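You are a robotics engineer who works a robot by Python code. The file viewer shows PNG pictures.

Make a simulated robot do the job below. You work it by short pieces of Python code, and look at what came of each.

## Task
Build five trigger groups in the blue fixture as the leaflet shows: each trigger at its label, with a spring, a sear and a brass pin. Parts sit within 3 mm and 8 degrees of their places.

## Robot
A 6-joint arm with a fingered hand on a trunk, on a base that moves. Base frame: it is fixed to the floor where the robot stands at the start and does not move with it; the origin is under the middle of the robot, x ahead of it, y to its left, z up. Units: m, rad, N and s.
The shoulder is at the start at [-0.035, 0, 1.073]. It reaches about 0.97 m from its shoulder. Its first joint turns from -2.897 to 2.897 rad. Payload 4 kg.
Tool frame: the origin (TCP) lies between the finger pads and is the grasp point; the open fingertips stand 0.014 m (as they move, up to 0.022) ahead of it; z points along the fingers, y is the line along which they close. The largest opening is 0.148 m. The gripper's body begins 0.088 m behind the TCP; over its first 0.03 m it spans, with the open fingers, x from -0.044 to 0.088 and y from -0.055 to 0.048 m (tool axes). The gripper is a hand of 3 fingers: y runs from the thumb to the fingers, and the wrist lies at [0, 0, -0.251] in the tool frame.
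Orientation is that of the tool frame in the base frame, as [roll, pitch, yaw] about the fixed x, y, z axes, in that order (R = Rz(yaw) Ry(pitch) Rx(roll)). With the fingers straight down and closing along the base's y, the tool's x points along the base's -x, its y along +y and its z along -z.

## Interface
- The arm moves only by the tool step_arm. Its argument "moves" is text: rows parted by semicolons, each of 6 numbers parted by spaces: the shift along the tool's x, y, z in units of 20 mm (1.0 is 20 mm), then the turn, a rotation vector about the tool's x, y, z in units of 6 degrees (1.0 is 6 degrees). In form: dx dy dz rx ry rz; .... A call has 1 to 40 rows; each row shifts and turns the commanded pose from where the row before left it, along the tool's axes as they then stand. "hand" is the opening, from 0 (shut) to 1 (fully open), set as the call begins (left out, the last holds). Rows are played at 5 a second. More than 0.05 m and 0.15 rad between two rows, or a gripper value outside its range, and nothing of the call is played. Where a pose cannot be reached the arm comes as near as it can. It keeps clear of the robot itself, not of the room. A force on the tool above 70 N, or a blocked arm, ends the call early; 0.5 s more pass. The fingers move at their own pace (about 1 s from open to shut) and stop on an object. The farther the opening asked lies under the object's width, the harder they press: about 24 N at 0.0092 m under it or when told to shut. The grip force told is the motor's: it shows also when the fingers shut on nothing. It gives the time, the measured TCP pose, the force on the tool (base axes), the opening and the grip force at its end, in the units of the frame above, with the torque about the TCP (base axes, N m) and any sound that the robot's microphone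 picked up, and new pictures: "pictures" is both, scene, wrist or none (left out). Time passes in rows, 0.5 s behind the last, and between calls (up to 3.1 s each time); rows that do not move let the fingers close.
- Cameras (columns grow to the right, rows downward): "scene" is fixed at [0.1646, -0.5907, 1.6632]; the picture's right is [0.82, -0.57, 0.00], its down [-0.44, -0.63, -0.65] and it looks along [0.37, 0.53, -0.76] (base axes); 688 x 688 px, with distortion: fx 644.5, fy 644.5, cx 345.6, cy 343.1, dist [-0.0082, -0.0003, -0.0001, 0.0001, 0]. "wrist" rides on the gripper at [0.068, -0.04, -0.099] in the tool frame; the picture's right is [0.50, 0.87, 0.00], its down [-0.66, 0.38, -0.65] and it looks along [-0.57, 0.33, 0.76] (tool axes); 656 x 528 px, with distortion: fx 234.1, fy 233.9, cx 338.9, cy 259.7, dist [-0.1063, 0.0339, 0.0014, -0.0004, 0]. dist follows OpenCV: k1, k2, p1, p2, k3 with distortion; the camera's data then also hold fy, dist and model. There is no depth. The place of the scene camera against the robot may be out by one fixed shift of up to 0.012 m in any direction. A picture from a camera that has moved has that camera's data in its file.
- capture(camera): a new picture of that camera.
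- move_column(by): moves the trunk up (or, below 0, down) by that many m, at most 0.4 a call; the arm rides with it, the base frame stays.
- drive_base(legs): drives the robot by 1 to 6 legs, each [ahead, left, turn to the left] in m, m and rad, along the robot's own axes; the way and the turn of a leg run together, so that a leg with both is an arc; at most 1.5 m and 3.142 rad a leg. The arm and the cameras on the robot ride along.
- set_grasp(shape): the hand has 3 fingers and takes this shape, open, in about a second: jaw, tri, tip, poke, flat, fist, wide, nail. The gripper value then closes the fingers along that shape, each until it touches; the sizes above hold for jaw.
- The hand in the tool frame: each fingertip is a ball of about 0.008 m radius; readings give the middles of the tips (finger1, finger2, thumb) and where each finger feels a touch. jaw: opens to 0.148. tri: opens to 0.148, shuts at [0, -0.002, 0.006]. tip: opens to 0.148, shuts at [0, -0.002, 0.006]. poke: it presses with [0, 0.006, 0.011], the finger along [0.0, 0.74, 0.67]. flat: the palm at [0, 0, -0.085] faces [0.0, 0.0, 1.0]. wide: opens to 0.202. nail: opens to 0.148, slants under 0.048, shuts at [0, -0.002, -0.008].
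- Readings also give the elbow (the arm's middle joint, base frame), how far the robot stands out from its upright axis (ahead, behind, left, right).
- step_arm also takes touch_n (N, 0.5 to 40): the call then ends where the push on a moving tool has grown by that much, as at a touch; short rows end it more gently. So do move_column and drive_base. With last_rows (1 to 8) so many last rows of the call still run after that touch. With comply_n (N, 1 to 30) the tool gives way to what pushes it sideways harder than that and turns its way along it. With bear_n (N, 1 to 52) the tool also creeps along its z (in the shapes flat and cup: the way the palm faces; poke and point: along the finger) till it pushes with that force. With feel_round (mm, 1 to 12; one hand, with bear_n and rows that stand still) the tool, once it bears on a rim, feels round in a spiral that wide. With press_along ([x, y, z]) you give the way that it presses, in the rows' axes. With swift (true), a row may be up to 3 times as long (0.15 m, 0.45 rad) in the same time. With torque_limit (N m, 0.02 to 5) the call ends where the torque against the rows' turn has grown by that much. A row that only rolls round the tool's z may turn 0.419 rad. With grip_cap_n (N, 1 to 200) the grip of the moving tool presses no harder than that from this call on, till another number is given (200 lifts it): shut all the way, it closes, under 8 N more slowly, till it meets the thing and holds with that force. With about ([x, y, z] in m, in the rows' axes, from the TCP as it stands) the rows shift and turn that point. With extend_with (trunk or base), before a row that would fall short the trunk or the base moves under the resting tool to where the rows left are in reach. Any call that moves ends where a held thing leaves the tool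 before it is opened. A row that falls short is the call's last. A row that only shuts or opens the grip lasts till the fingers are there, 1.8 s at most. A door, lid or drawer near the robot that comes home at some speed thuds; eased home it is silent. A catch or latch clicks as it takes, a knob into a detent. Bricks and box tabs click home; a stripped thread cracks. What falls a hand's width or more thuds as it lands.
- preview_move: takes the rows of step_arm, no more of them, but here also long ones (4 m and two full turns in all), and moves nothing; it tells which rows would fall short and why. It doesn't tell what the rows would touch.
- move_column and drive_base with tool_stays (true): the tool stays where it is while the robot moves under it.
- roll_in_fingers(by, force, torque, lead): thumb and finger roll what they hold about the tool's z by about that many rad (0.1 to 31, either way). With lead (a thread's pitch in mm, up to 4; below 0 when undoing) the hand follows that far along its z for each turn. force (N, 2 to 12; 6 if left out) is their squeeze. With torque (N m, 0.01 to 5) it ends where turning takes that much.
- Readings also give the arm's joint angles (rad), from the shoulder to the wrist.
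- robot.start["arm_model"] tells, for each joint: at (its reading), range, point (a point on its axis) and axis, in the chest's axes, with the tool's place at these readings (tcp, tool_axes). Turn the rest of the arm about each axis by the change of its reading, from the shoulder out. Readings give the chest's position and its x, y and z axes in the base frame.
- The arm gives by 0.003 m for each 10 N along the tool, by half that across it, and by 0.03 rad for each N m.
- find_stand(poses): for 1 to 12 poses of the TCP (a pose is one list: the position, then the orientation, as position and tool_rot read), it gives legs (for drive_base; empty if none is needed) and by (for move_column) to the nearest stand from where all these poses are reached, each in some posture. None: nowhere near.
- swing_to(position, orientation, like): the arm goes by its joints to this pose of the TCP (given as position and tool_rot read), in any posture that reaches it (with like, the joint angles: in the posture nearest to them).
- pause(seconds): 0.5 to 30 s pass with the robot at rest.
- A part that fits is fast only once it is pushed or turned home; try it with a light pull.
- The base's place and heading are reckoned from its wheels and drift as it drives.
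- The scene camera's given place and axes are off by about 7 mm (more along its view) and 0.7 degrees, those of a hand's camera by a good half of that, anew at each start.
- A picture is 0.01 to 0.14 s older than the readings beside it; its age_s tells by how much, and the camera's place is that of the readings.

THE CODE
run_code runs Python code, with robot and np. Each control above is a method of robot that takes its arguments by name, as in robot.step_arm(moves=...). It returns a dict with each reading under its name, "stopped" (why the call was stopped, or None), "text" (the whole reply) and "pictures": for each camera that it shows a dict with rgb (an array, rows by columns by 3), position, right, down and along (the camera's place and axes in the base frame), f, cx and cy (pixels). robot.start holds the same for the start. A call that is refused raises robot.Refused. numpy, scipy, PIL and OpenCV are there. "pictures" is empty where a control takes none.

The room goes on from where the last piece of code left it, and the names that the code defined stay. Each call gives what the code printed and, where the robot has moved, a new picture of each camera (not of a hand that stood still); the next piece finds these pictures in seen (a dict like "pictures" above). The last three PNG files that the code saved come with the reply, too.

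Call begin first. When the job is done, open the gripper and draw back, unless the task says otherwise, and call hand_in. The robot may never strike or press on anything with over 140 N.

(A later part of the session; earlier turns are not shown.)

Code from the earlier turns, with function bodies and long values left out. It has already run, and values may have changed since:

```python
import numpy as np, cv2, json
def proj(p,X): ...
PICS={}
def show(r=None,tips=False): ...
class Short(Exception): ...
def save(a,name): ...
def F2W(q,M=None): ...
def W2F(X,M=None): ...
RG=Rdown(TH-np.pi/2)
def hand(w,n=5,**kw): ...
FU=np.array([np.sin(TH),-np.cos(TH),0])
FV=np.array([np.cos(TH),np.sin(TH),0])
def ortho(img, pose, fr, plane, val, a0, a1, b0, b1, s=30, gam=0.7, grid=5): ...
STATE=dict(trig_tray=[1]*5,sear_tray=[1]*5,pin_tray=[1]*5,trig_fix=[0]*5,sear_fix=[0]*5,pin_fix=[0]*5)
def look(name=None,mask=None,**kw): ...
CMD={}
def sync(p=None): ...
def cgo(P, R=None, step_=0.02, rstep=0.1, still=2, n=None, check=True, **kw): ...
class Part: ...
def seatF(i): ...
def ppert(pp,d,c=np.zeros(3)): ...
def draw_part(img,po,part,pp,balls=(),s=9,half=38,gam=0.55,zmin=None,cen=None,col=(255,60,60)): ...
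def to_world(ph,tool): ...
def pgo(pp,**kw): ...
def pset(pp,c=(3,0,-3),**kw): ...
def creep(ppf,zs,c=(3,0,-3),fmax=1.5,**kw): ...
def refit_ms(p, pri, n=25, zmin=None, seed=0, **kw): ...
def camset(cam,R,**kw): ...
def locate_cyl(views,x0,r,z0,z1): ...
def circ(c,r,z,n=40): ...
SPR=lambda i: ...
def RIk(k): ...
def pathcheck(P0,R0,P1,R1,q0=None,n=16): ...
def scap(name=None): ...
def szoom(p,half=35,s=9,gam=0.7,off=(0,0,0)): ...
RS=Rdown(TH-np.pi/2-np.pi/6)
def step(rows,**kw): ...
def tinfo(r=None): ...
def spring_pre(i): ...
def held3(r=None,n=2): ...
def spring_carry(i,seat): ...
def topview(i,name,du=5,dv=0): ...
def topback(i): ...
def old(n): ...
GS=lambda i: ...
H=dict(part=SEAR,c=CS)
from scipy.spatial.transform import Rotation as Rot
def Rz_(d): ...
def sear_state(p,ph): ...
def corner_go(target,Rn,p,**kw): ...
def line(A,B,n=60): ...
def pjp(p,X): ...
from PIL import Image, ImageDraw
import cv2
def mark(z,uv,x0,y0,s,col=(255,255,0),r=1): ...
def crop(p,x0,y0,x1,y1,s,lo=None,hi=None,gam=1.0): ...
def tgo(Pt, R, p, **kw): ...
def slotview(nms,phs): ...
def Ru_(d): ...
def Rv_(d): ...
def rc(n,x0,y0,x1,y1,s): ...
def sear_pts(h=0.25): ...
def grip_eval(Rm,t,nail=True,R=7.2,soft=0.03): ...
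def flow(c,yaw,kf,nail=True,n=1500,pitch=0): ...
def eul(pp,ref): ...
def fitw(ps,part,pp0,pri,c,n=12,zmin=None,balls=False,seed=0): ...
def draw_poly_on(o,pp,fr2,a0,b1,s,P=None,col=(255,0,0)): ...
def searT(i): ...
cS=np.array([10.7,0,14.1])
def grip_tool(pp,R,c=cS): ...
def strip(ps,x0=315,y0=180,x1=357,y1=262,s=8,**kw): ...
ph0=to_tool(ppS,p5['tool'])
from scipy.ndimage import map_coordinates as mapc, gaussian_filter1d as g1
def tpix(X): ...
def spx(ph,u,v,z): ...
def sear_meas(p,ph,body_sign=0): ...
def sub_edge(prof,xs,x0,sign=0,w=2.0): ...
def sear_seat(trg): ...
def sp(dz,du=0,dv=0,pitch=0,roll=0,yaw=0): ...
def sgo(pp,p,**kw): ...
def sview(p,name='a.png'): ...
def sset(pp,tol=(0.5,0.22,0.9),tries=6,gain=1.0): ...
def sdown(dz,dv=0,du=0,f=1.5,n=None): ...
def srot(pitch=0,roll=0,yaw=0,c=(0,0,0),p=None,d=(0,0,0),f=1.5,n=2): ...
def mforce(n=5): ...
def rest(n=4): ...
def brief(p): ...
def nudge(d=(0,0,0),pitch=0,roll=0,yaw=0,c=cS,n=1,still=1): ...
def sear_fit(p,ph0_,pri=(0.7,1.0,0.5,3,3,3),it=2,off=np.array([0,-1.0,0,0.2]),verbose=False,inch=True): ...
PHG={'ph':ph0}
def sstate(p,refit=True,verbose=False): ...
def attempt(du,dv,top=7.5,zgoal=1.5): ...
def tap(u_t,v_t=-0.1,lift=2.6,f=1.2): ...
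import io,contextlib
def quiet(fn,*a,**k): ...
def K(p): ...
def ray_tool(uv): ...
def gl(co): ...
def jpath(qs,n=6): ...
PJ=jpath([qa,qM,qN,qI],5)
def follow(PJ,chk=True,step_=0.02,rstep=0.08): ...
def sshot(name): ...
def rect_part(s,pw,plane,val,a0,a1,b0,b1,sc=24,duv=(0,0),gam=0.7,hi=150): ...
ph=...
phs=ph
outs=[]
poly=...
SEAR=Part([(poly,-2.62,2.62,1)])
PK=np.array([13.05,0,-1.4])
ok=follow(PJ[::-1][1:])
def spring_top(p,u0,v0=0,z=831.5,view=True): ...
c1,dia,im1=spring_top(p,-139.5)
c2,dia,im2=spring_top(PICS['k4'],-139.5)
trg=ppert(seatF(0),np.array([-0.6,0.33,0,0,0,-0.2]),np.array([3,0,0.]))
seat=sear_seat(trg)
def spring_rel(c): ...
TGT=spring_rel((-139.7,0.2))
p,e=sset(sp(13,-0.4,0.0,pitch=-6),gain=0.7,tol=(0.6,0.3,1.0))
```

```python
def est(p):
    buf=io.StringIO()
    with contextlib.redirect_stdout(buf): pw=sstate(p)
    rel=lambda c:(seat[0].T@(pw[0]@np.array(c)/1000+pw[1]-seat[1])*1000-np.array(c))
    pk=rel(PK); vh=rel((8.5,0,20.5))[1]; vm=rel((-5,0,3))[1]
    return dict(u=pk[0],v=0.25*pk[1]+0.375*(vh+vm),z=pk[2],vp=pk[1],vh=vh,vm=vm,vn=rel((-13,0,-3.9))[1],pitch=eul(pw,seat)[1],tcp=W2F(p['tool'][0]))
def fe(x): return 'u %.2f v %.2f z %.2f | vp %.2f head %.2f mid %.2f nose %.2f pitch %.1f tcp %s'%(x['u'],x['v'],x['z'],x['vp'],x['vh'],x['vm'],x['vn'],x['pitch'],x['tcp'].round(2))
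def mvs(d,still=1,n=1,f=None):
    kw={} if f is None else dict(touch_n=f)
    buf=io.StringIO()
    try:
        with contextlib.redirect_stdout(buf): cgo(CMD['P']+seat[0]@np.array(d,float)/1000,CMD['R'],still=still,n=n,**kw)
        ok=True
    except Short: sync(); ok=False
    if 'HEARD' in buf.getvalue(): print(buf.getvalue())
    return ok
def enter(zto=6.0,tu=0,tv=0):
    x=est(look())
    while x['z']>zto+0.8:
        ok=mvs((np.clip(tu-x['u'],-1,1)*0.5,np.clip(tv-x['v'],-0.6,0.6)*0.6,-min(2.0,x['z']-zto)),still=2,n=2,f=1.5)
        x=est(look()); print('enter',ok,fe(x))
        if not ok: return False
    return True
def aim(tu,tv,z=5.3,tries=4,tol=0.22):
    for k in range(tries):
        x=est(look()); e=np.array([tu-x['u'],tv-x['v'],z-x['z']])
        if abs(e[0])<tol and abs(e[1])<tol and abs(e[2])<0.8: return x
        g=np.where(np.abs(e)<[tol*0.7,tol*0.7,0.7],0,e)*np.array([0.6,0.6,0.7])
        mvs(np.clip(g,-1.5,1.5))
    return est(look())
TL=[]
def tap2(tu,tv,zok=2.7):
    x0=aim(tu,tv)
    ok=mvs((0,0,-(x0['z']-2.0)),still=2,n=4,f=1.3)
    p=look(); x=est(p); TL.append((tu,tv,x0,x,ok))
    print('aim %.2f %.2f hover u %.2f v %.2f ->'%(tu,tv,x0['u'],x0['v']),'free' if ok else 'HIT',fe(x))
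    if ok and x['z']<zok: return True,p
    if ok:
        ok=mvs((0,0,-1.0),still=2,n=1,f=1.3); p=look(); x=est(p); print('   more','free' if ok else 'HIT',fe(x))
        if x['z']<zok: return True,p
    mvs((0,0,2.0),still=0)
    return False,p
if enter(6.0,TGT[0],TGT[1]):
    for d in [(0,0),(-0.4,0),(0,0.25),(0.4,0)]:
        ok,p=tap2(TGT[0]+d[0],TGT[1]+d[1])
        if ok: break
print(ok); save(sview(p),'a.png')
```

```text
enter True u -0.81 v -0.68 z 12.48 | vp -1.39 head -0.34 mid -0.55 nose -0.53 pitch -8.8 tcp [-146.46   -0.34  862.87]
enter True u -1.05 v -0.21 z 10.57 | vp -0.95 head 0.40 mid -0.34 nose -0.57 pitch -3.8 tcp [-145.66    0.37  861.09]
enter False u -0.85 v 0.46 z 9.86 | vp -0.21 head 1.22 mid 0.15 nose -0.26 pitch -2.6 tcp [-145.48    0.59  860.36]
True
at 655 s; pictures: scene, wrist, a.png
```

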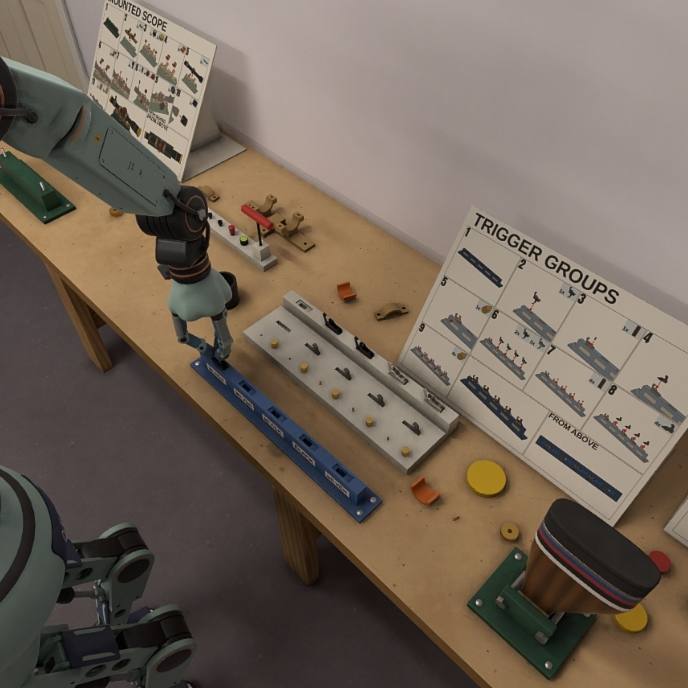

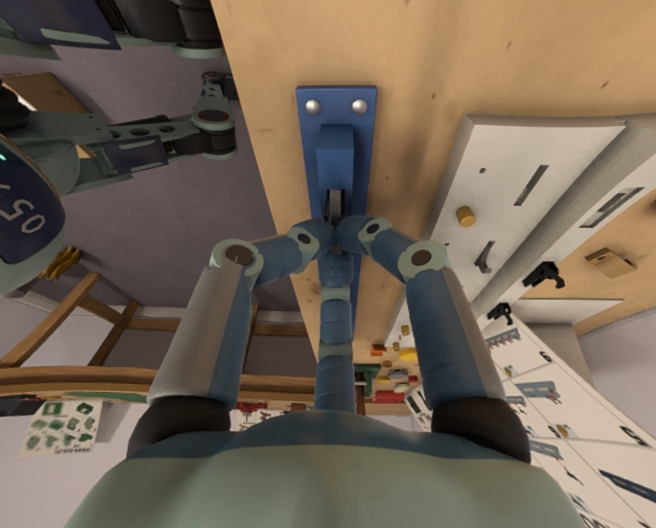

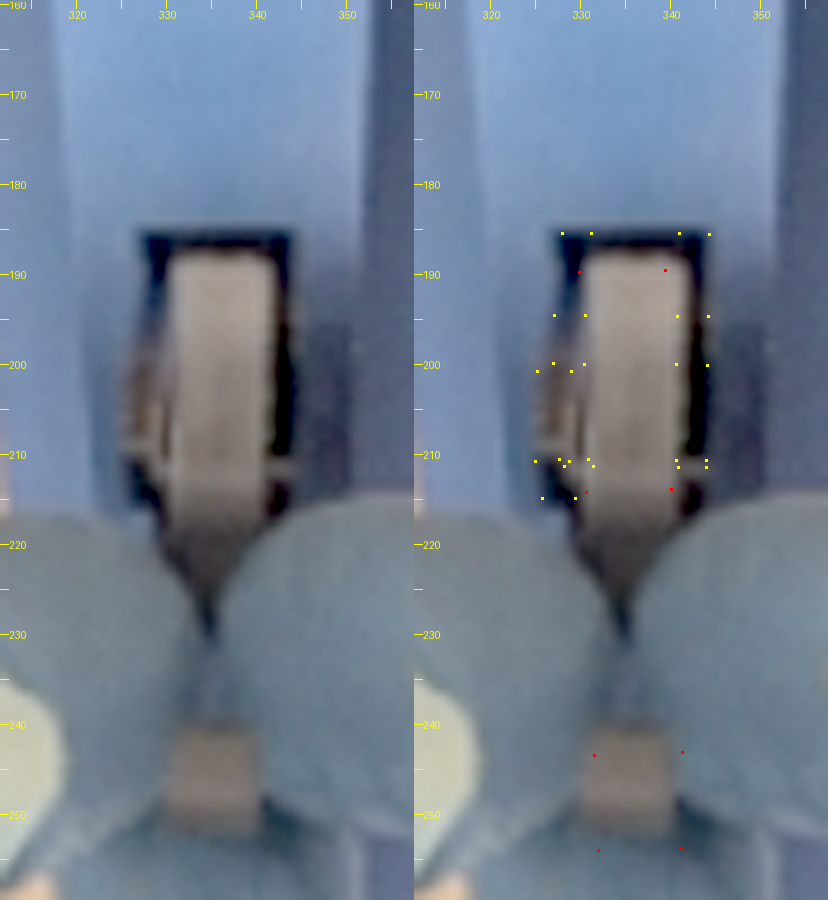

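```python
pA=look(); xA=est(pA); print(fe(xA)); A=sview(pA)
mvs((0.3,0.3,2.8),still=2); 
p=look(); x=est(p); print(fe(x)); show(tips=True)
save(np.hstack([A[:,A.shape[1]//2:],sview(p)]),'a.png')
```

```text
u -0.95 v 0.27 z 9.89 | vp -0.77 head 1.17 mid 0.06 nose -0.31 pitch -2.5 tcp [-145.48    0.59  860.36]
u 0.46 v 0.23 z 12.87 | vp -0.70 head 0.98 mid 0.10 nose -0.18 pitch -7.3 tcp [-145.08    0.85  863.21]
t 655.8 p [0.3727, 0.0803, 0.8628] rot [3.074, 0.162, 1.213] F [-0.16, 0.52, 0.15] T [-0.03, 0.02, -0.02] w 0.0027 gf 4.0 stop None {'touch': [[0.003, 0.0021, 0.0063], [-0.0031, 0.0022, 0.0063], [-0.0001, -0.0036, 0.0054]]}
   tips [[0.0081, 0.0039, 0.0063], [-0.0085, 0.0049, 0.0065], [-0.0008, -0.009, 0.006]] q [-0.304, 0.332, 0.0, 2.096, -0.379, 0.632, 0.967]
at 656 s; pictures: scene, wrist, a.png
```

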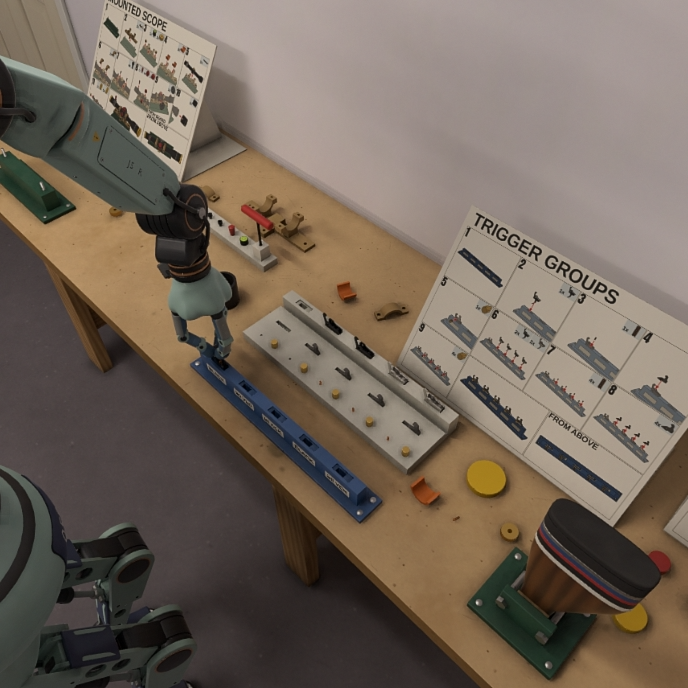

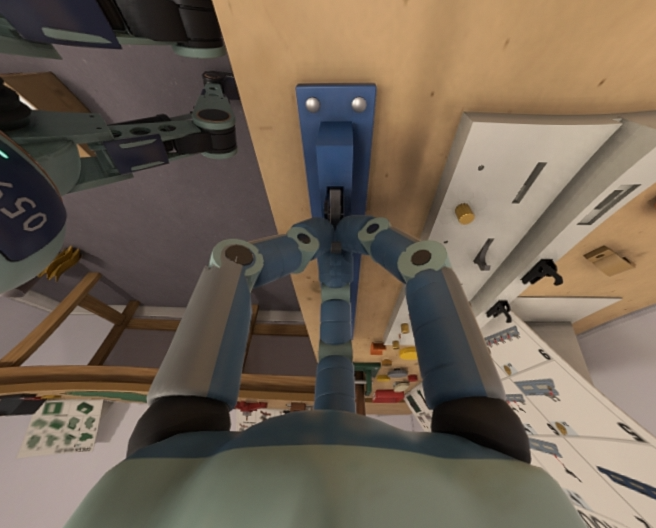

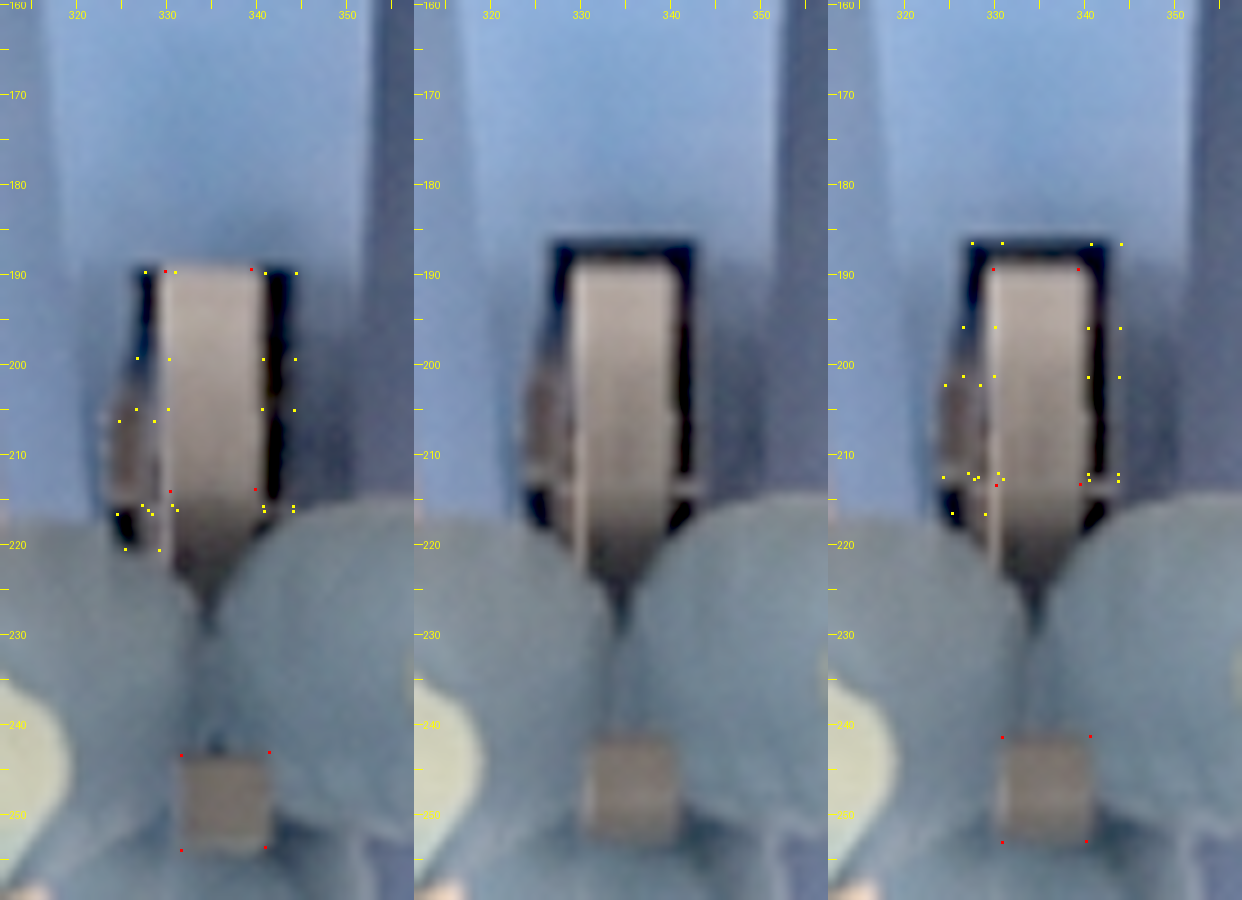

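```python
trg=ppert(seatF(0),np.array([-0.5,0.05,0,0,0,0.4]),np.array([3,0,0.])); seat=sear_seat(trg)
TGT=np.array([-0.4,-0.12])
def trk(p):
    im=p['rgb'].astype(float); lum=im.mean(2); red=(im[...,0]-im[...,2])/(lum+20)*100
    W=lambda u,v,z: pjp(p,trg[0]@np.array([u,v,z])/1000+trg[1])[0]
    e=W(-13.5,-5.1,27.2); xs=np.arange(e[0]-6,e[0]+6,0.2)
    pr=np.mean([mapc(red,[np.full_like(xs,y),xs],order=1) for y in e[1]+np.arange(-3,3.1)],0)
    x,g=sub_edge(pr,xs,e[0],sign=1,w=2.5); sc=1/(W(-13.5,-4.1,27.2)[0]-e[0])
    c=W(-10.6,-4.1,25.8); ys=np.arange(c[1]-6,c[1]+6,0.2)
    pr=np.mean([mapc(lum,[ys,np.full_like(ys,xx)],order=1) for xx in c[0]+(x-e[0])+np.arange(-0.5,0.6,0.5)],0)
    y,g2=sub_edge(pr,ys,c[1],sign=-1,w=3); su=1/(W(-9.6,-4.1,25.8)[1]-c[1])
    return (y-c[1])*su,(x-e[0])*sc
print('hook du,dv',np.round(trk(p),2))
nudge((0,0,0),roll=3.0,c=(0,0,0),n=2)
for k in range(3):
    p=look(); x=est(p); print(fe(x),np.round(trk(p),2))
    if abs(x['vm']-0.2)<0.3: break
    mvs((0,(0.2-x['vm'])*0.6,0))
ok=enter(6.3,TGT[0],0.1); print(ok)
p=look(); print(fe(est(p)),np.round(trk(p),2)); save(sview(p),'a.png')
```

```text
hook du,dv [-2.25  0.56]
u -0.75 v 0.57 z 12.64 | vp 0.26 head 0.52 mid 0.83 nose 1.03 pitch -7.0 tcp [-146.18   -0.    863.06] [-2.54  0.09]
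u -0.50 v 0.36 z 12.32 | vp 0.41 head -0.21 mid 0.89 nose 1.41 pitch -4.1 tcp [-145.23   -0.7   862.78] [-1.81  0.23]
u -0.54 v 0.38 z 12.31 | vp 0.42 head -0.17 mid 0.91 nose 1.43 pitch -4.4 tcp [-145.27   -0.69  862.78] [-1.89  0.46]
enter True u 0.56 v -0.06 z 10.82 | vp 0.06 head -0.51 mid 0.32 nose 0.71 pitch -6.5 tcp [-145.17   -0.8   861.15]
enter True u 0.09 v -0.55 z 8.60 | vp -0.25 head -1.25 mid -0.06 nose 0.47 pitch -6.9 tcp [-145.79   -1.61  858.91]
enter True u -0.50 v -0.29 z 7.03 | vp -0.15 head -1.08 mid 0.41 nose 1.12 pitch -6.4 tcp [-146.22   -1.33  857.39]
True
u -0.61 v -0.32 z 7.00 | vp -0.30 head -1.06 mid 0.40 nose 1.12 pitch -6.2 tcp [-146.24   -1.34  857.4 ] [-2.61  0.15]
at 661 s; pictures: scene, wrist, a.png
```

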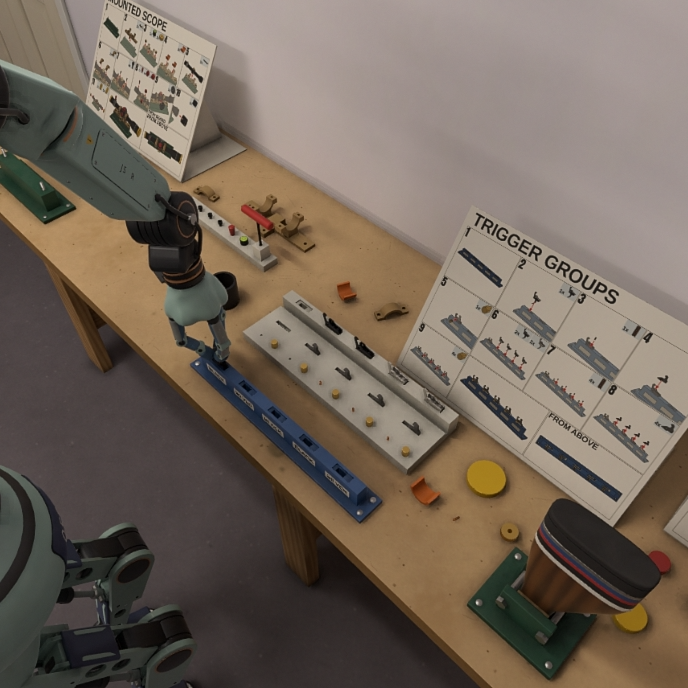

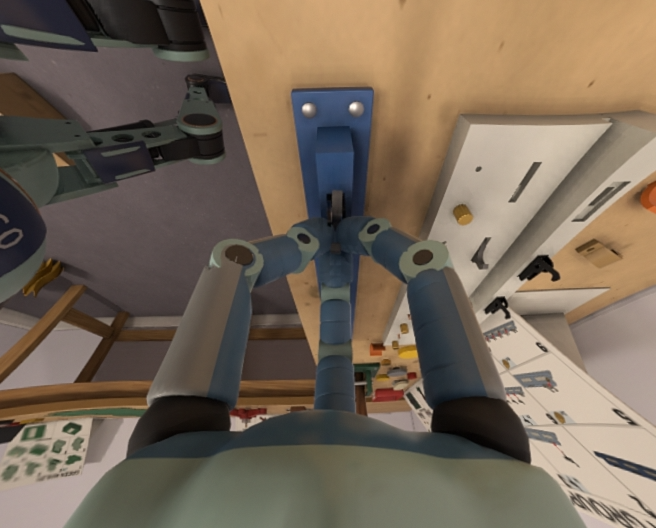

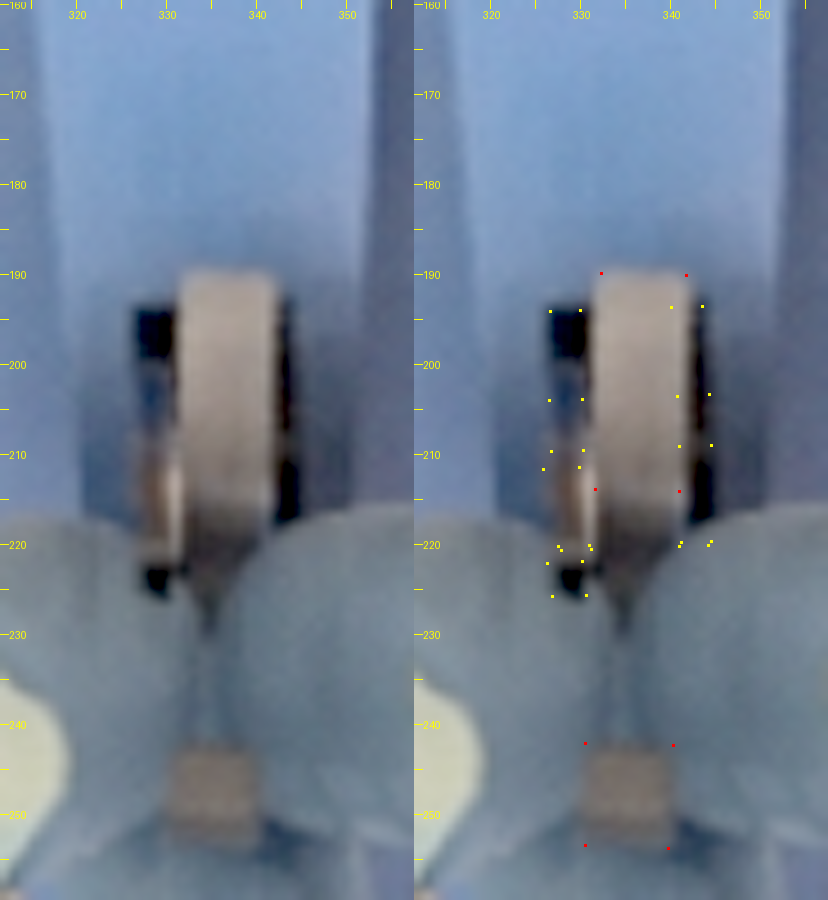

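```python
def orient(pitch,gain=0.6,tu=None,tv=None,z=None,maxp=7):
    es=[]
    for k in range(2):
        p=look(); x=est(p); es.append(eul(to_world(H['ph'],p['tool']),seat))
    e=np.mean(es,0)
    d=[0 if tu is None else np.clip(tu-x['u'],-1.5,1.5)*0.7,0 if tv is None else np.clip(tv-x['v'],-0.7,0.7)*0.6,0 if z is None else np.clip(z-x['z'],-1.5,2.5)*0.8]
    nudge(d,pitch=np.clip(pitch-e[1],-maxp,maxp),roll=np.clip(-e[2]*gain,-2,2),yaw=np.clip(-e[0]*gain,-2,2),c=PK,n=3,still=1)
    p=look(); x=est(p); print('orient',fe(x),eul(to_world(H['ph'],p['tool']),seat).round(1),np.round(trk(p),2))
    return p,x
for k in range(3):
    p,x=orient(14,tu=0,tv=0.0,z=6.3)
save(sview(p),'a.png')
```

```text
orient u 0.24 v -0.71 z 6.21 | vp -0.85 head -0.77 mid -0.55 nose -0.42 pitch 0.4 tcp [-142.53   -0.8   857.29] [-1.   0.4 -0. ] [-2.2 -0.1]
orient u 0.84 v 0.05 z 6.48 | vp 0.22 head -0.10 mid 0.08 nose 0.14 pitch 6.6 tcp [-139.36   -0.05  857.83] [0.2 6.6 0.8] [0.32 0.31]
orient u 0.00 v 1.02 z 5.93 | vp 1.19 head 0.99 mid 0.94 nose 0.89 pitch 13.9 tcp [-137.22    1.1   857.23] [ 0.7 13.9  0.5] [1.75 1.02]
at 664 s; pictures: scene, wrist, a.png
```

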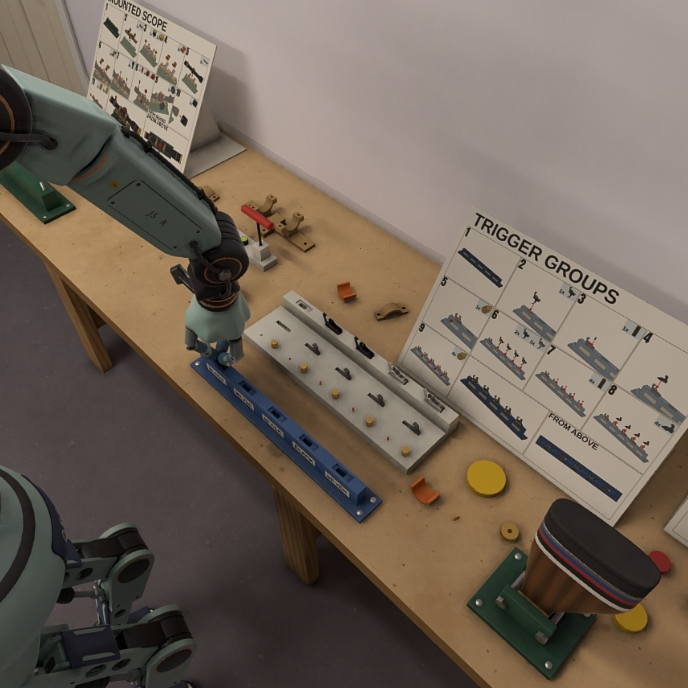

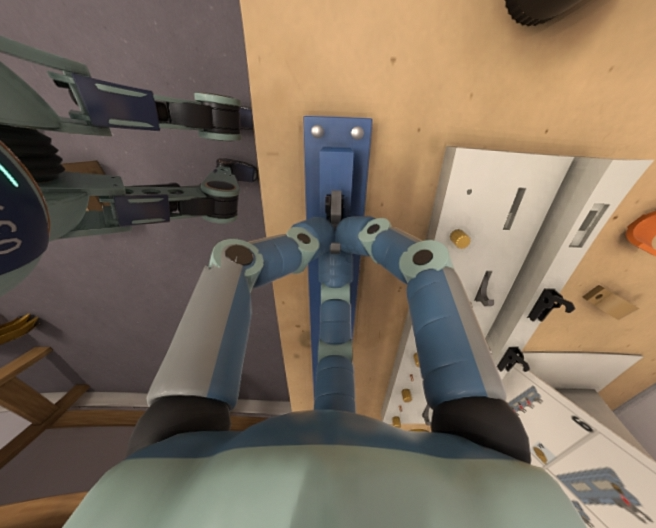

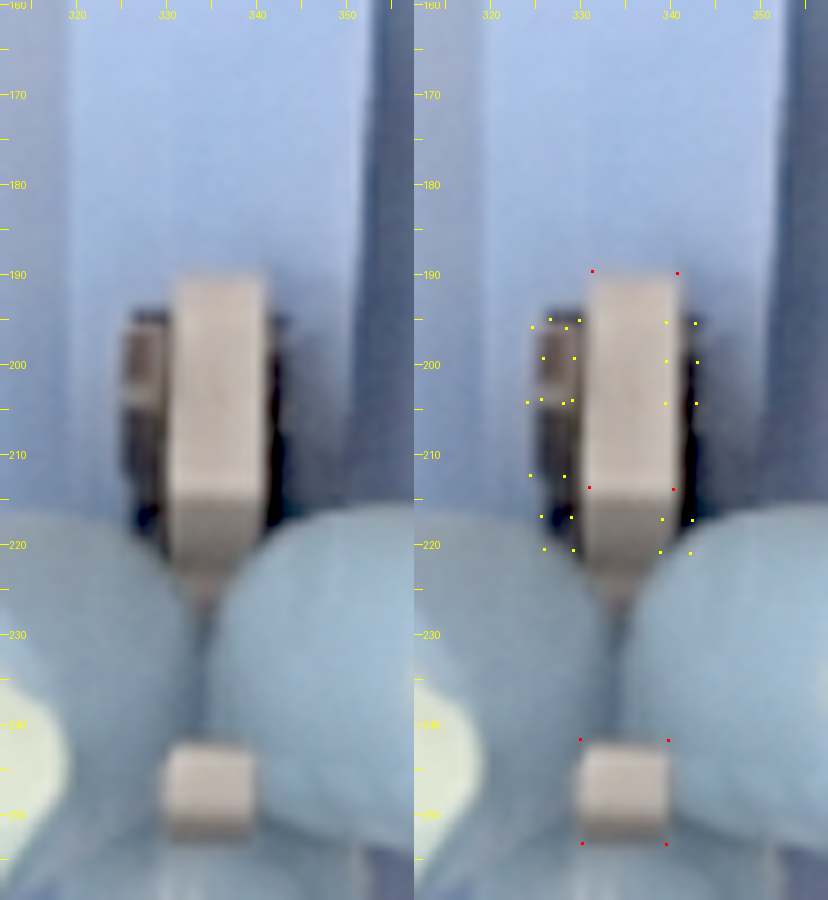

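```python
def tap2(tu,tv,zok=2.6,zh=5.6):
    x0=aim(tu,tv,z=zh,tries=3,tol=0.25)
    ok=mvs((0,0,-(x0['z']-1.8)),still=2,n=4,f=1.4)
    p=look(); x=est(p); TL.append((tu,tv,x0,x,ok))
    print('aim %.2f %.2f hover u %.2f v %.2f ->'%(tu,tv,x0['u'],x0['v']),'free' if ok else 'HIT',fe(x),'hookv %.2f'%trk(p)[1])
    if x['z']<zok: return True,p
    if ok or x['z']<3.4:
        ok=mvs((0,0,-1.0),still=3,n=1,f=1.8); p=look(); x=est(p); print('   more','free' if ok else 'HIT',fe(x))
        if x['z']<zok: return True,p
    mvs((0,0,2.0),still=0)
    return False,p
for d in [(-0.15,0.3),(-0.7,0.3),(0.4,0.3),(-0.15,-0.1),(-0.7,-0.1),(0.4,-0.1)]:
    ok,p=tap2(*d)
    if ok: break
print(ok); save(sview(p),'a.png')
```

```text
aim -0.15 0.30 hover u -0.43 v 0.55 -> free u 0.59 v -0.17 z 2.40 | vp 0.04 head -0.25 mid -0.21 nose -0.22 pitch 14.1 tcp [-136.39   -0.38  853.63] hookv 0.24
True
at 667 s; pictures: scene, wrist, a.png
```

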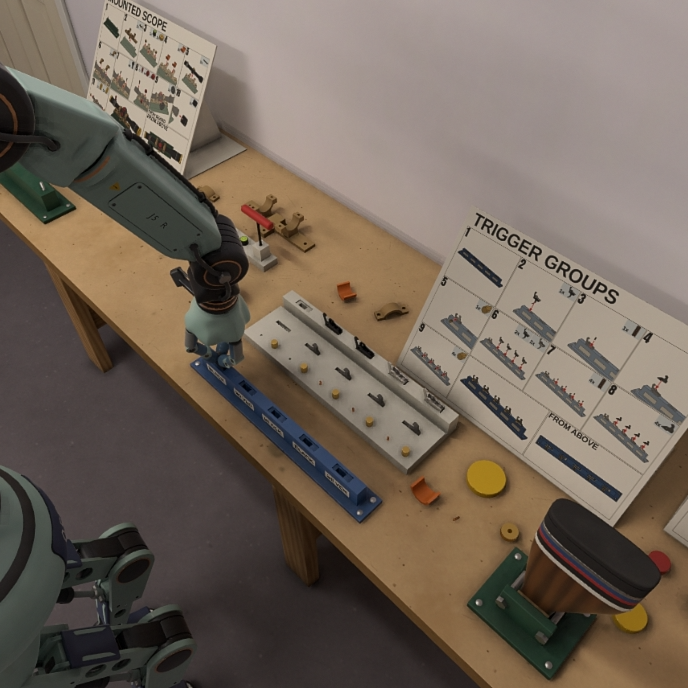

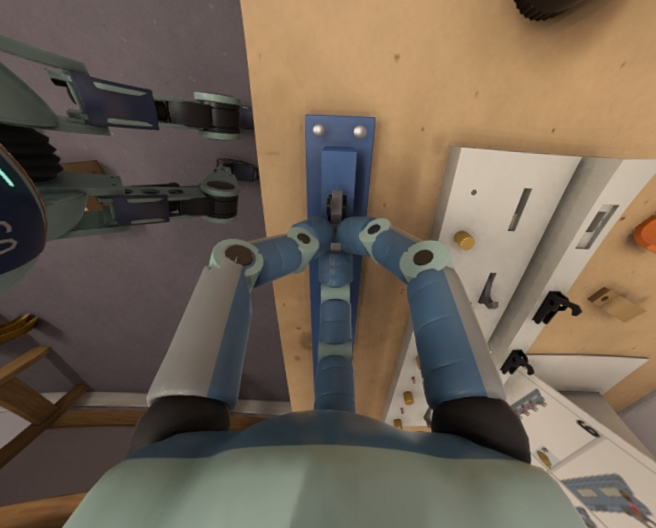

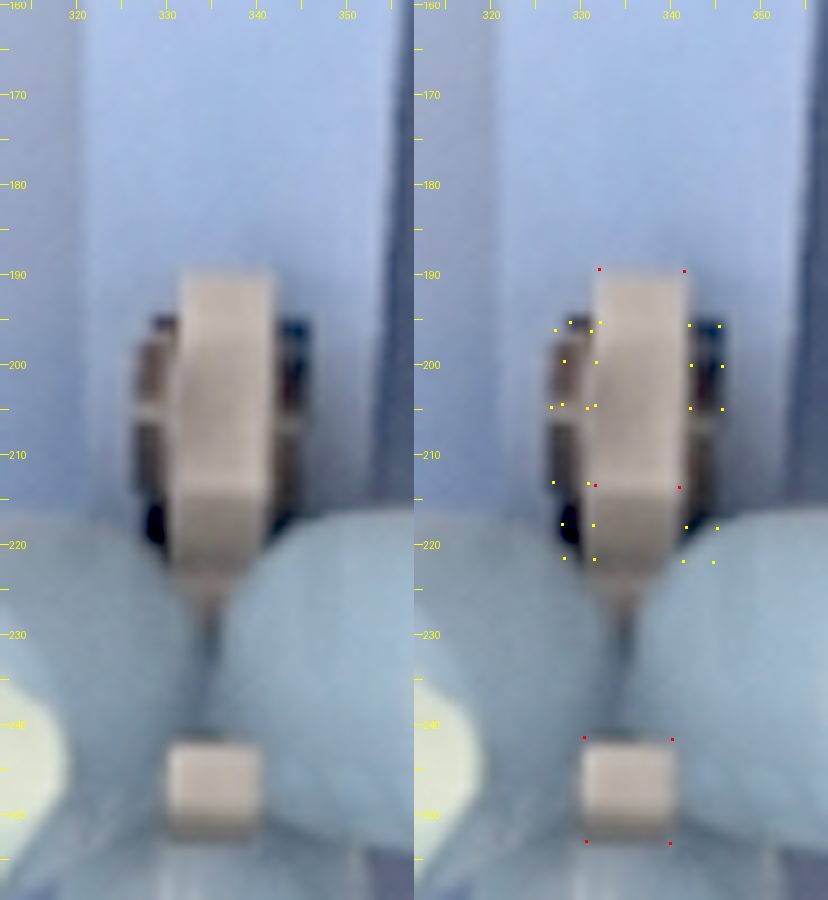

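```python
def level(pitch,z,tu=0.0,tv=0.0,f=1.6):
    p=look(); x=est(p)
    pw=to_world(H['ph'],p['tool']); X=pw[0]@PK/1000+pw[1]
    dR=Rot.from_rotvec(seat[0][:,1]*np.radians(pitch-x['pitch'])).as_matrix()
    d=np.array([np.clip(tu-x['u'],-1,1)*0.6,np.clip(tv-x['v'],-0.6,0.6)*0.5,z-x['z']])
    Pl=p['tool'][0]; Pn=X+dR@(Pl-X)+seat[0]@d/1000
    try: quiet(cgo,CMD['P']+Pn-Pl,dR@CMD['R'],still=2,n=3,touch_n=f); ok=True
    except Short: sync(); ok=False
    p=look(); x=est(p); print('level','free' if ok else 'HIT',fe(x),rest(2))
    return ok,p,x
for pit,z in [(9,1.9),(4.5,1.4),(1,0.9)]:
    ok,p,x=level(pit,z,tu=0.1)
    if not ok: break
save(sview(p),'a.png')
```

```text
level free u -0.85 v -0.21 z 1.03 | vp -0.25 head -0.09 mid -0.31 nose -0.41 pitch 8.7 tcp [-139.98    0.02  852.38] [ 0.15  0.08 -0.15]
level free u -0.77 v 0.25 z 2.12 | vp 0.25 head 0.35 mid 0.15 nose 0.05 pitch 4.8 tcp [-141.51    0.46  853.39] [ 0.14 -0.16 -0.09]
level free u 1.06 v -0.47 z 0.99 | vp -0.74 head -0.39 mid -0.37 nose -0.31 pitch 1.0 tcp [-141.3    -0.44  852.13] [-0.01 -0.2  -0.03]
at 673 s; pictures: scene, wrist, a.png
```

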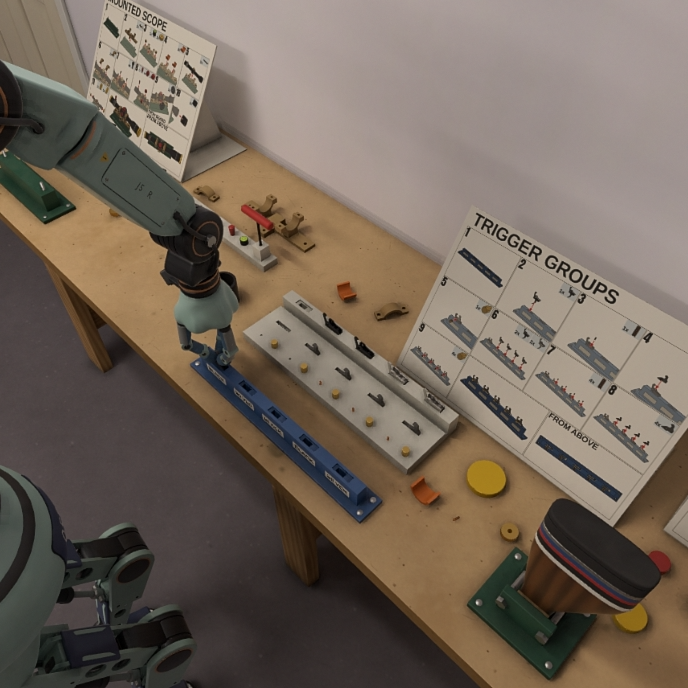

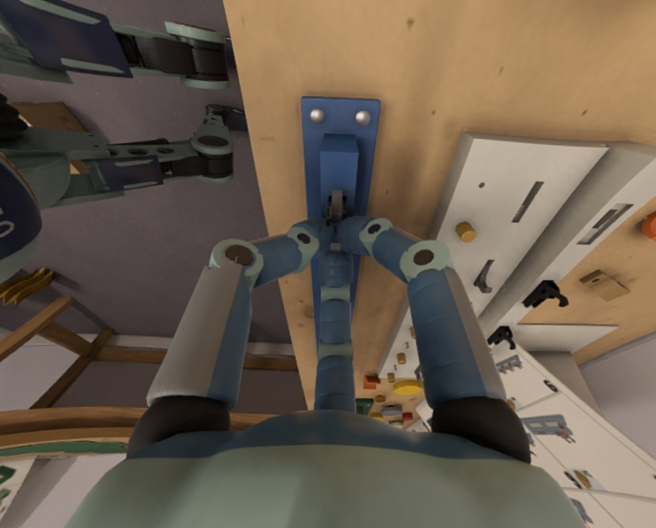

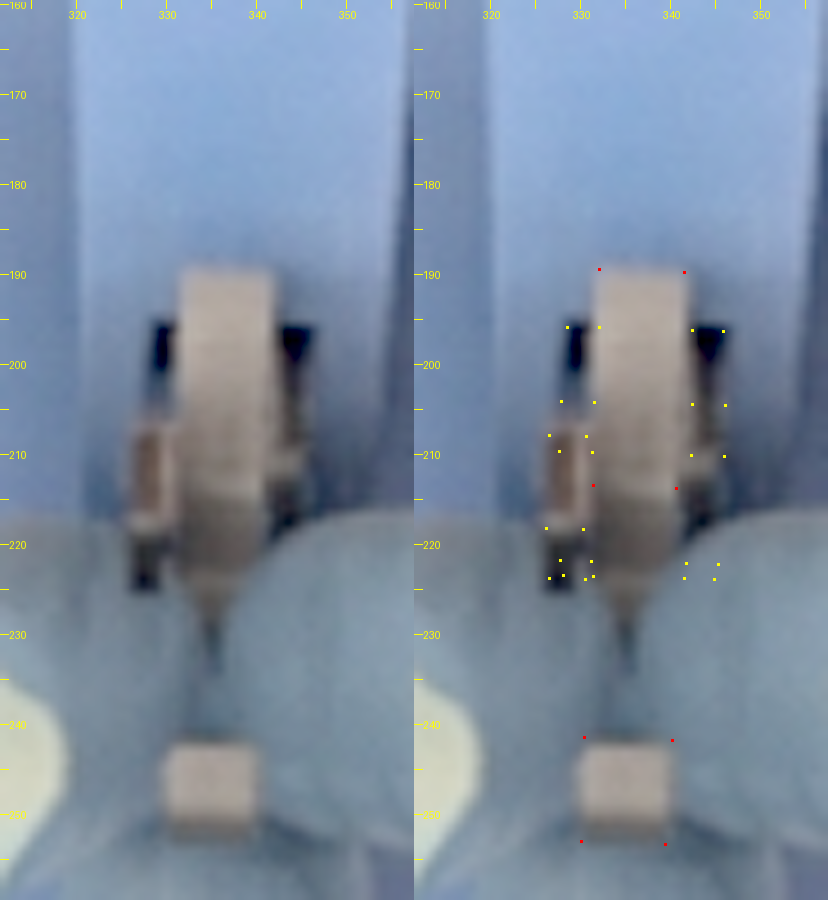

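```python
x=aim(0.0,0.0,z=1.0,tries=4,tol=0.3); print(fe(x))
ok=mvs((0,0,-1.6),still=2,n=2,f=1.2); p=look(); x=est(p); print('free' if ok else 'HIT',fe(x),rest(2))
if ok:
    ok=mvs((0,0,-1.0),still=2,n=1,f=1.2); p=look(); x=est(p); print('free' if ok else 'HIT',fe(x),rest(2))
PICS['m2']=p
save(sview(p),'a.png')
```

```text
u 0.43 v -0.08 z 0.73 | vp -0.29 head 0.50 mid -0.51 nose -0.97 pitch -0.4 tcp [-142.12    0.28  851.79]
HIT u 0.09 v -0.28 z 0.56 | vp -0.89 head 0.34 mid -0.50 nose -0.80 pitch -0.2 tcp [-142.44    0.15  851.63] [0.1 0.3 0.4]
at 677 s; pictures: scene, wrist, a.png
```

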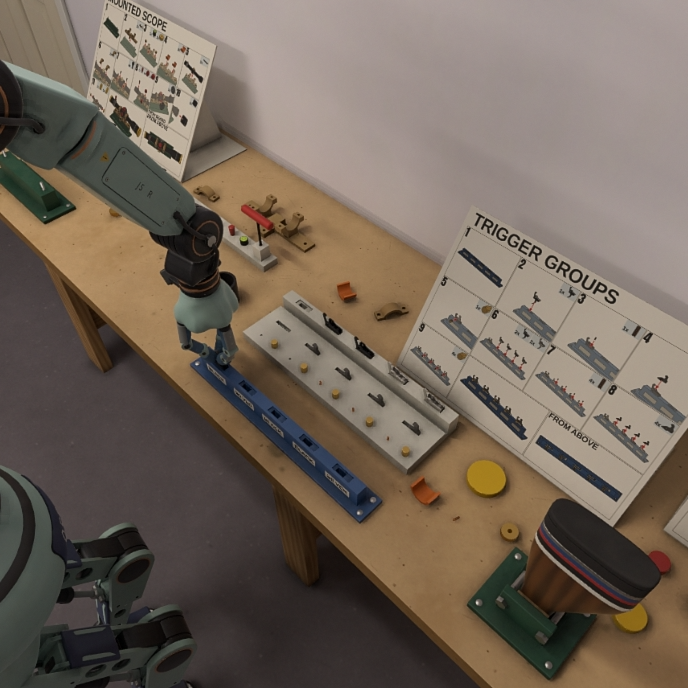

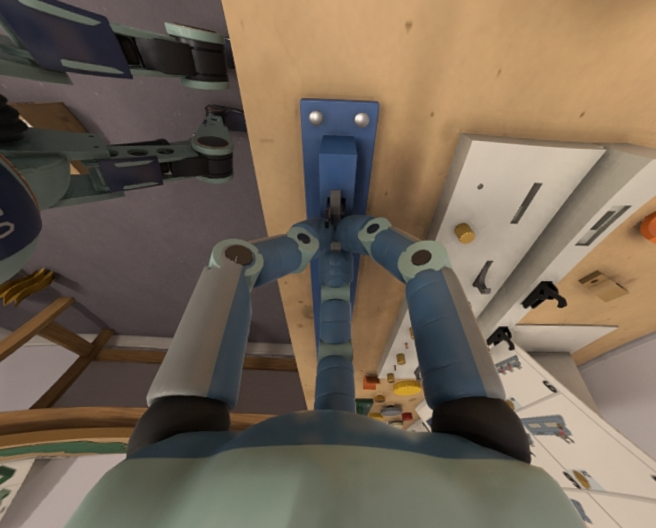

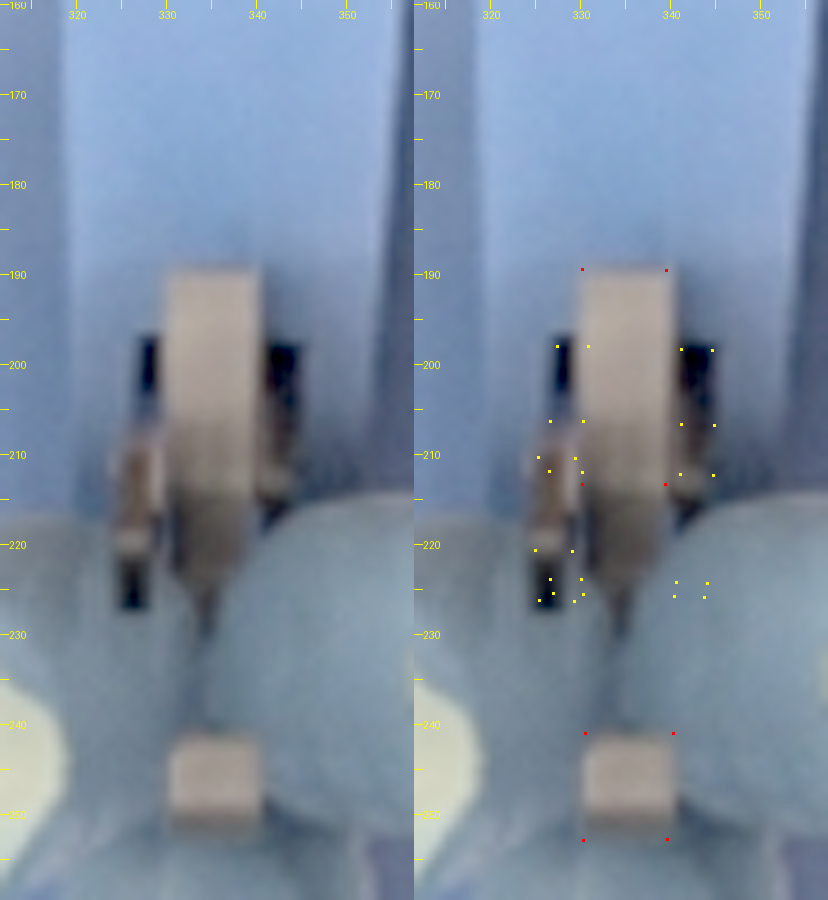

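```python
hand(0.07,3); show(tips=True)
hand(0.11,2)
p1=look('m3'); 
cgo(CMD['P']+np.array([0,0,0.012]),CMD['R'],step_=0.004,still=0,touch_n=2.0)
cgo(CMD['P']+np.array([0,0,0.025]),CMD['R'],step_=0.010,still=0)
STATE['sear_fix'][0]=1
Rside=Ru_(18)@Rz_(60)@RG
cgo(F2W((-150,35,890)),Rside,still=2,hand=0.25)
p2=look('m4'); show(tips=True); print(W2F(p2['pose'][1]))
ppF,inf=fitw([p1,p2],SEAR,seat,(0.8,0.5,0.8,2,3,1.5),np.array([5,0,8.]),zmin=4)
print(inf,eul(ppF,seat).round(1),(seat[0].T@(ppF[1]-seat[1])*1000).round(2))
save(np.hstack([draw_part(q['rgb'],q['pose'],SEAR,ppF,zmin=4) for q in (p1,p2)]),'a.png')
save(ortho(p2['rgb'],p2['pose'],F2W,'v',-5.1,-170,-122,818,856,s=22,gam=0.45),'b.png')
```

```text
t 678.1 p [0.3725, 0.0763, 0.8526] rot [3.13, 0.036, 1.263] F [-0.15, -0.07, 0.1] T [-0.01, 0.0, -0.02] w 0.0096 gf 0.0 stop None 
   tips [[0.0127, 0.0062, 0.0058], [-0.0109, 0.0074, 0.0059], [0.0005, -0.0134, 0.0063]] q [-0.215, 0.332, 0.0, 2.124, -0.143, 0.532, 0.641]
t 684.8 p [0.4053, 0.0897, 0.8909] rot [2.977, 0.264, 2.772] F [0.18, -0.15, -0.21] T [0.04, -0.01, -0.02] w 0.0358 gf 0.1 stop None 
   tips [[0.0234, 0.013, 0.0059], [-0.0231, 0.0123, 0.0059], [0.0001, -0.028, 0.0059]] q [-0.211, 0.194, 0.0, 2.26, -0.187, 0.215, -0.843]
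[-151.3603  -72.7606  959.9366]
{'d': array([-0.61,  0.19, -0.66, -0.07, -1.02, -0.07]), 'sd': array([0.27, 0.13, 0.27, 0.78, 1.39, 0.87]), 'sc': 143.4, 'n': 329, 'inl': 0.63} [ 1.4 -0.7  0.5] [ 0.02  0.08 -0.77]
at 685 s; pictures: scene, wrist, a.png, b.png
```

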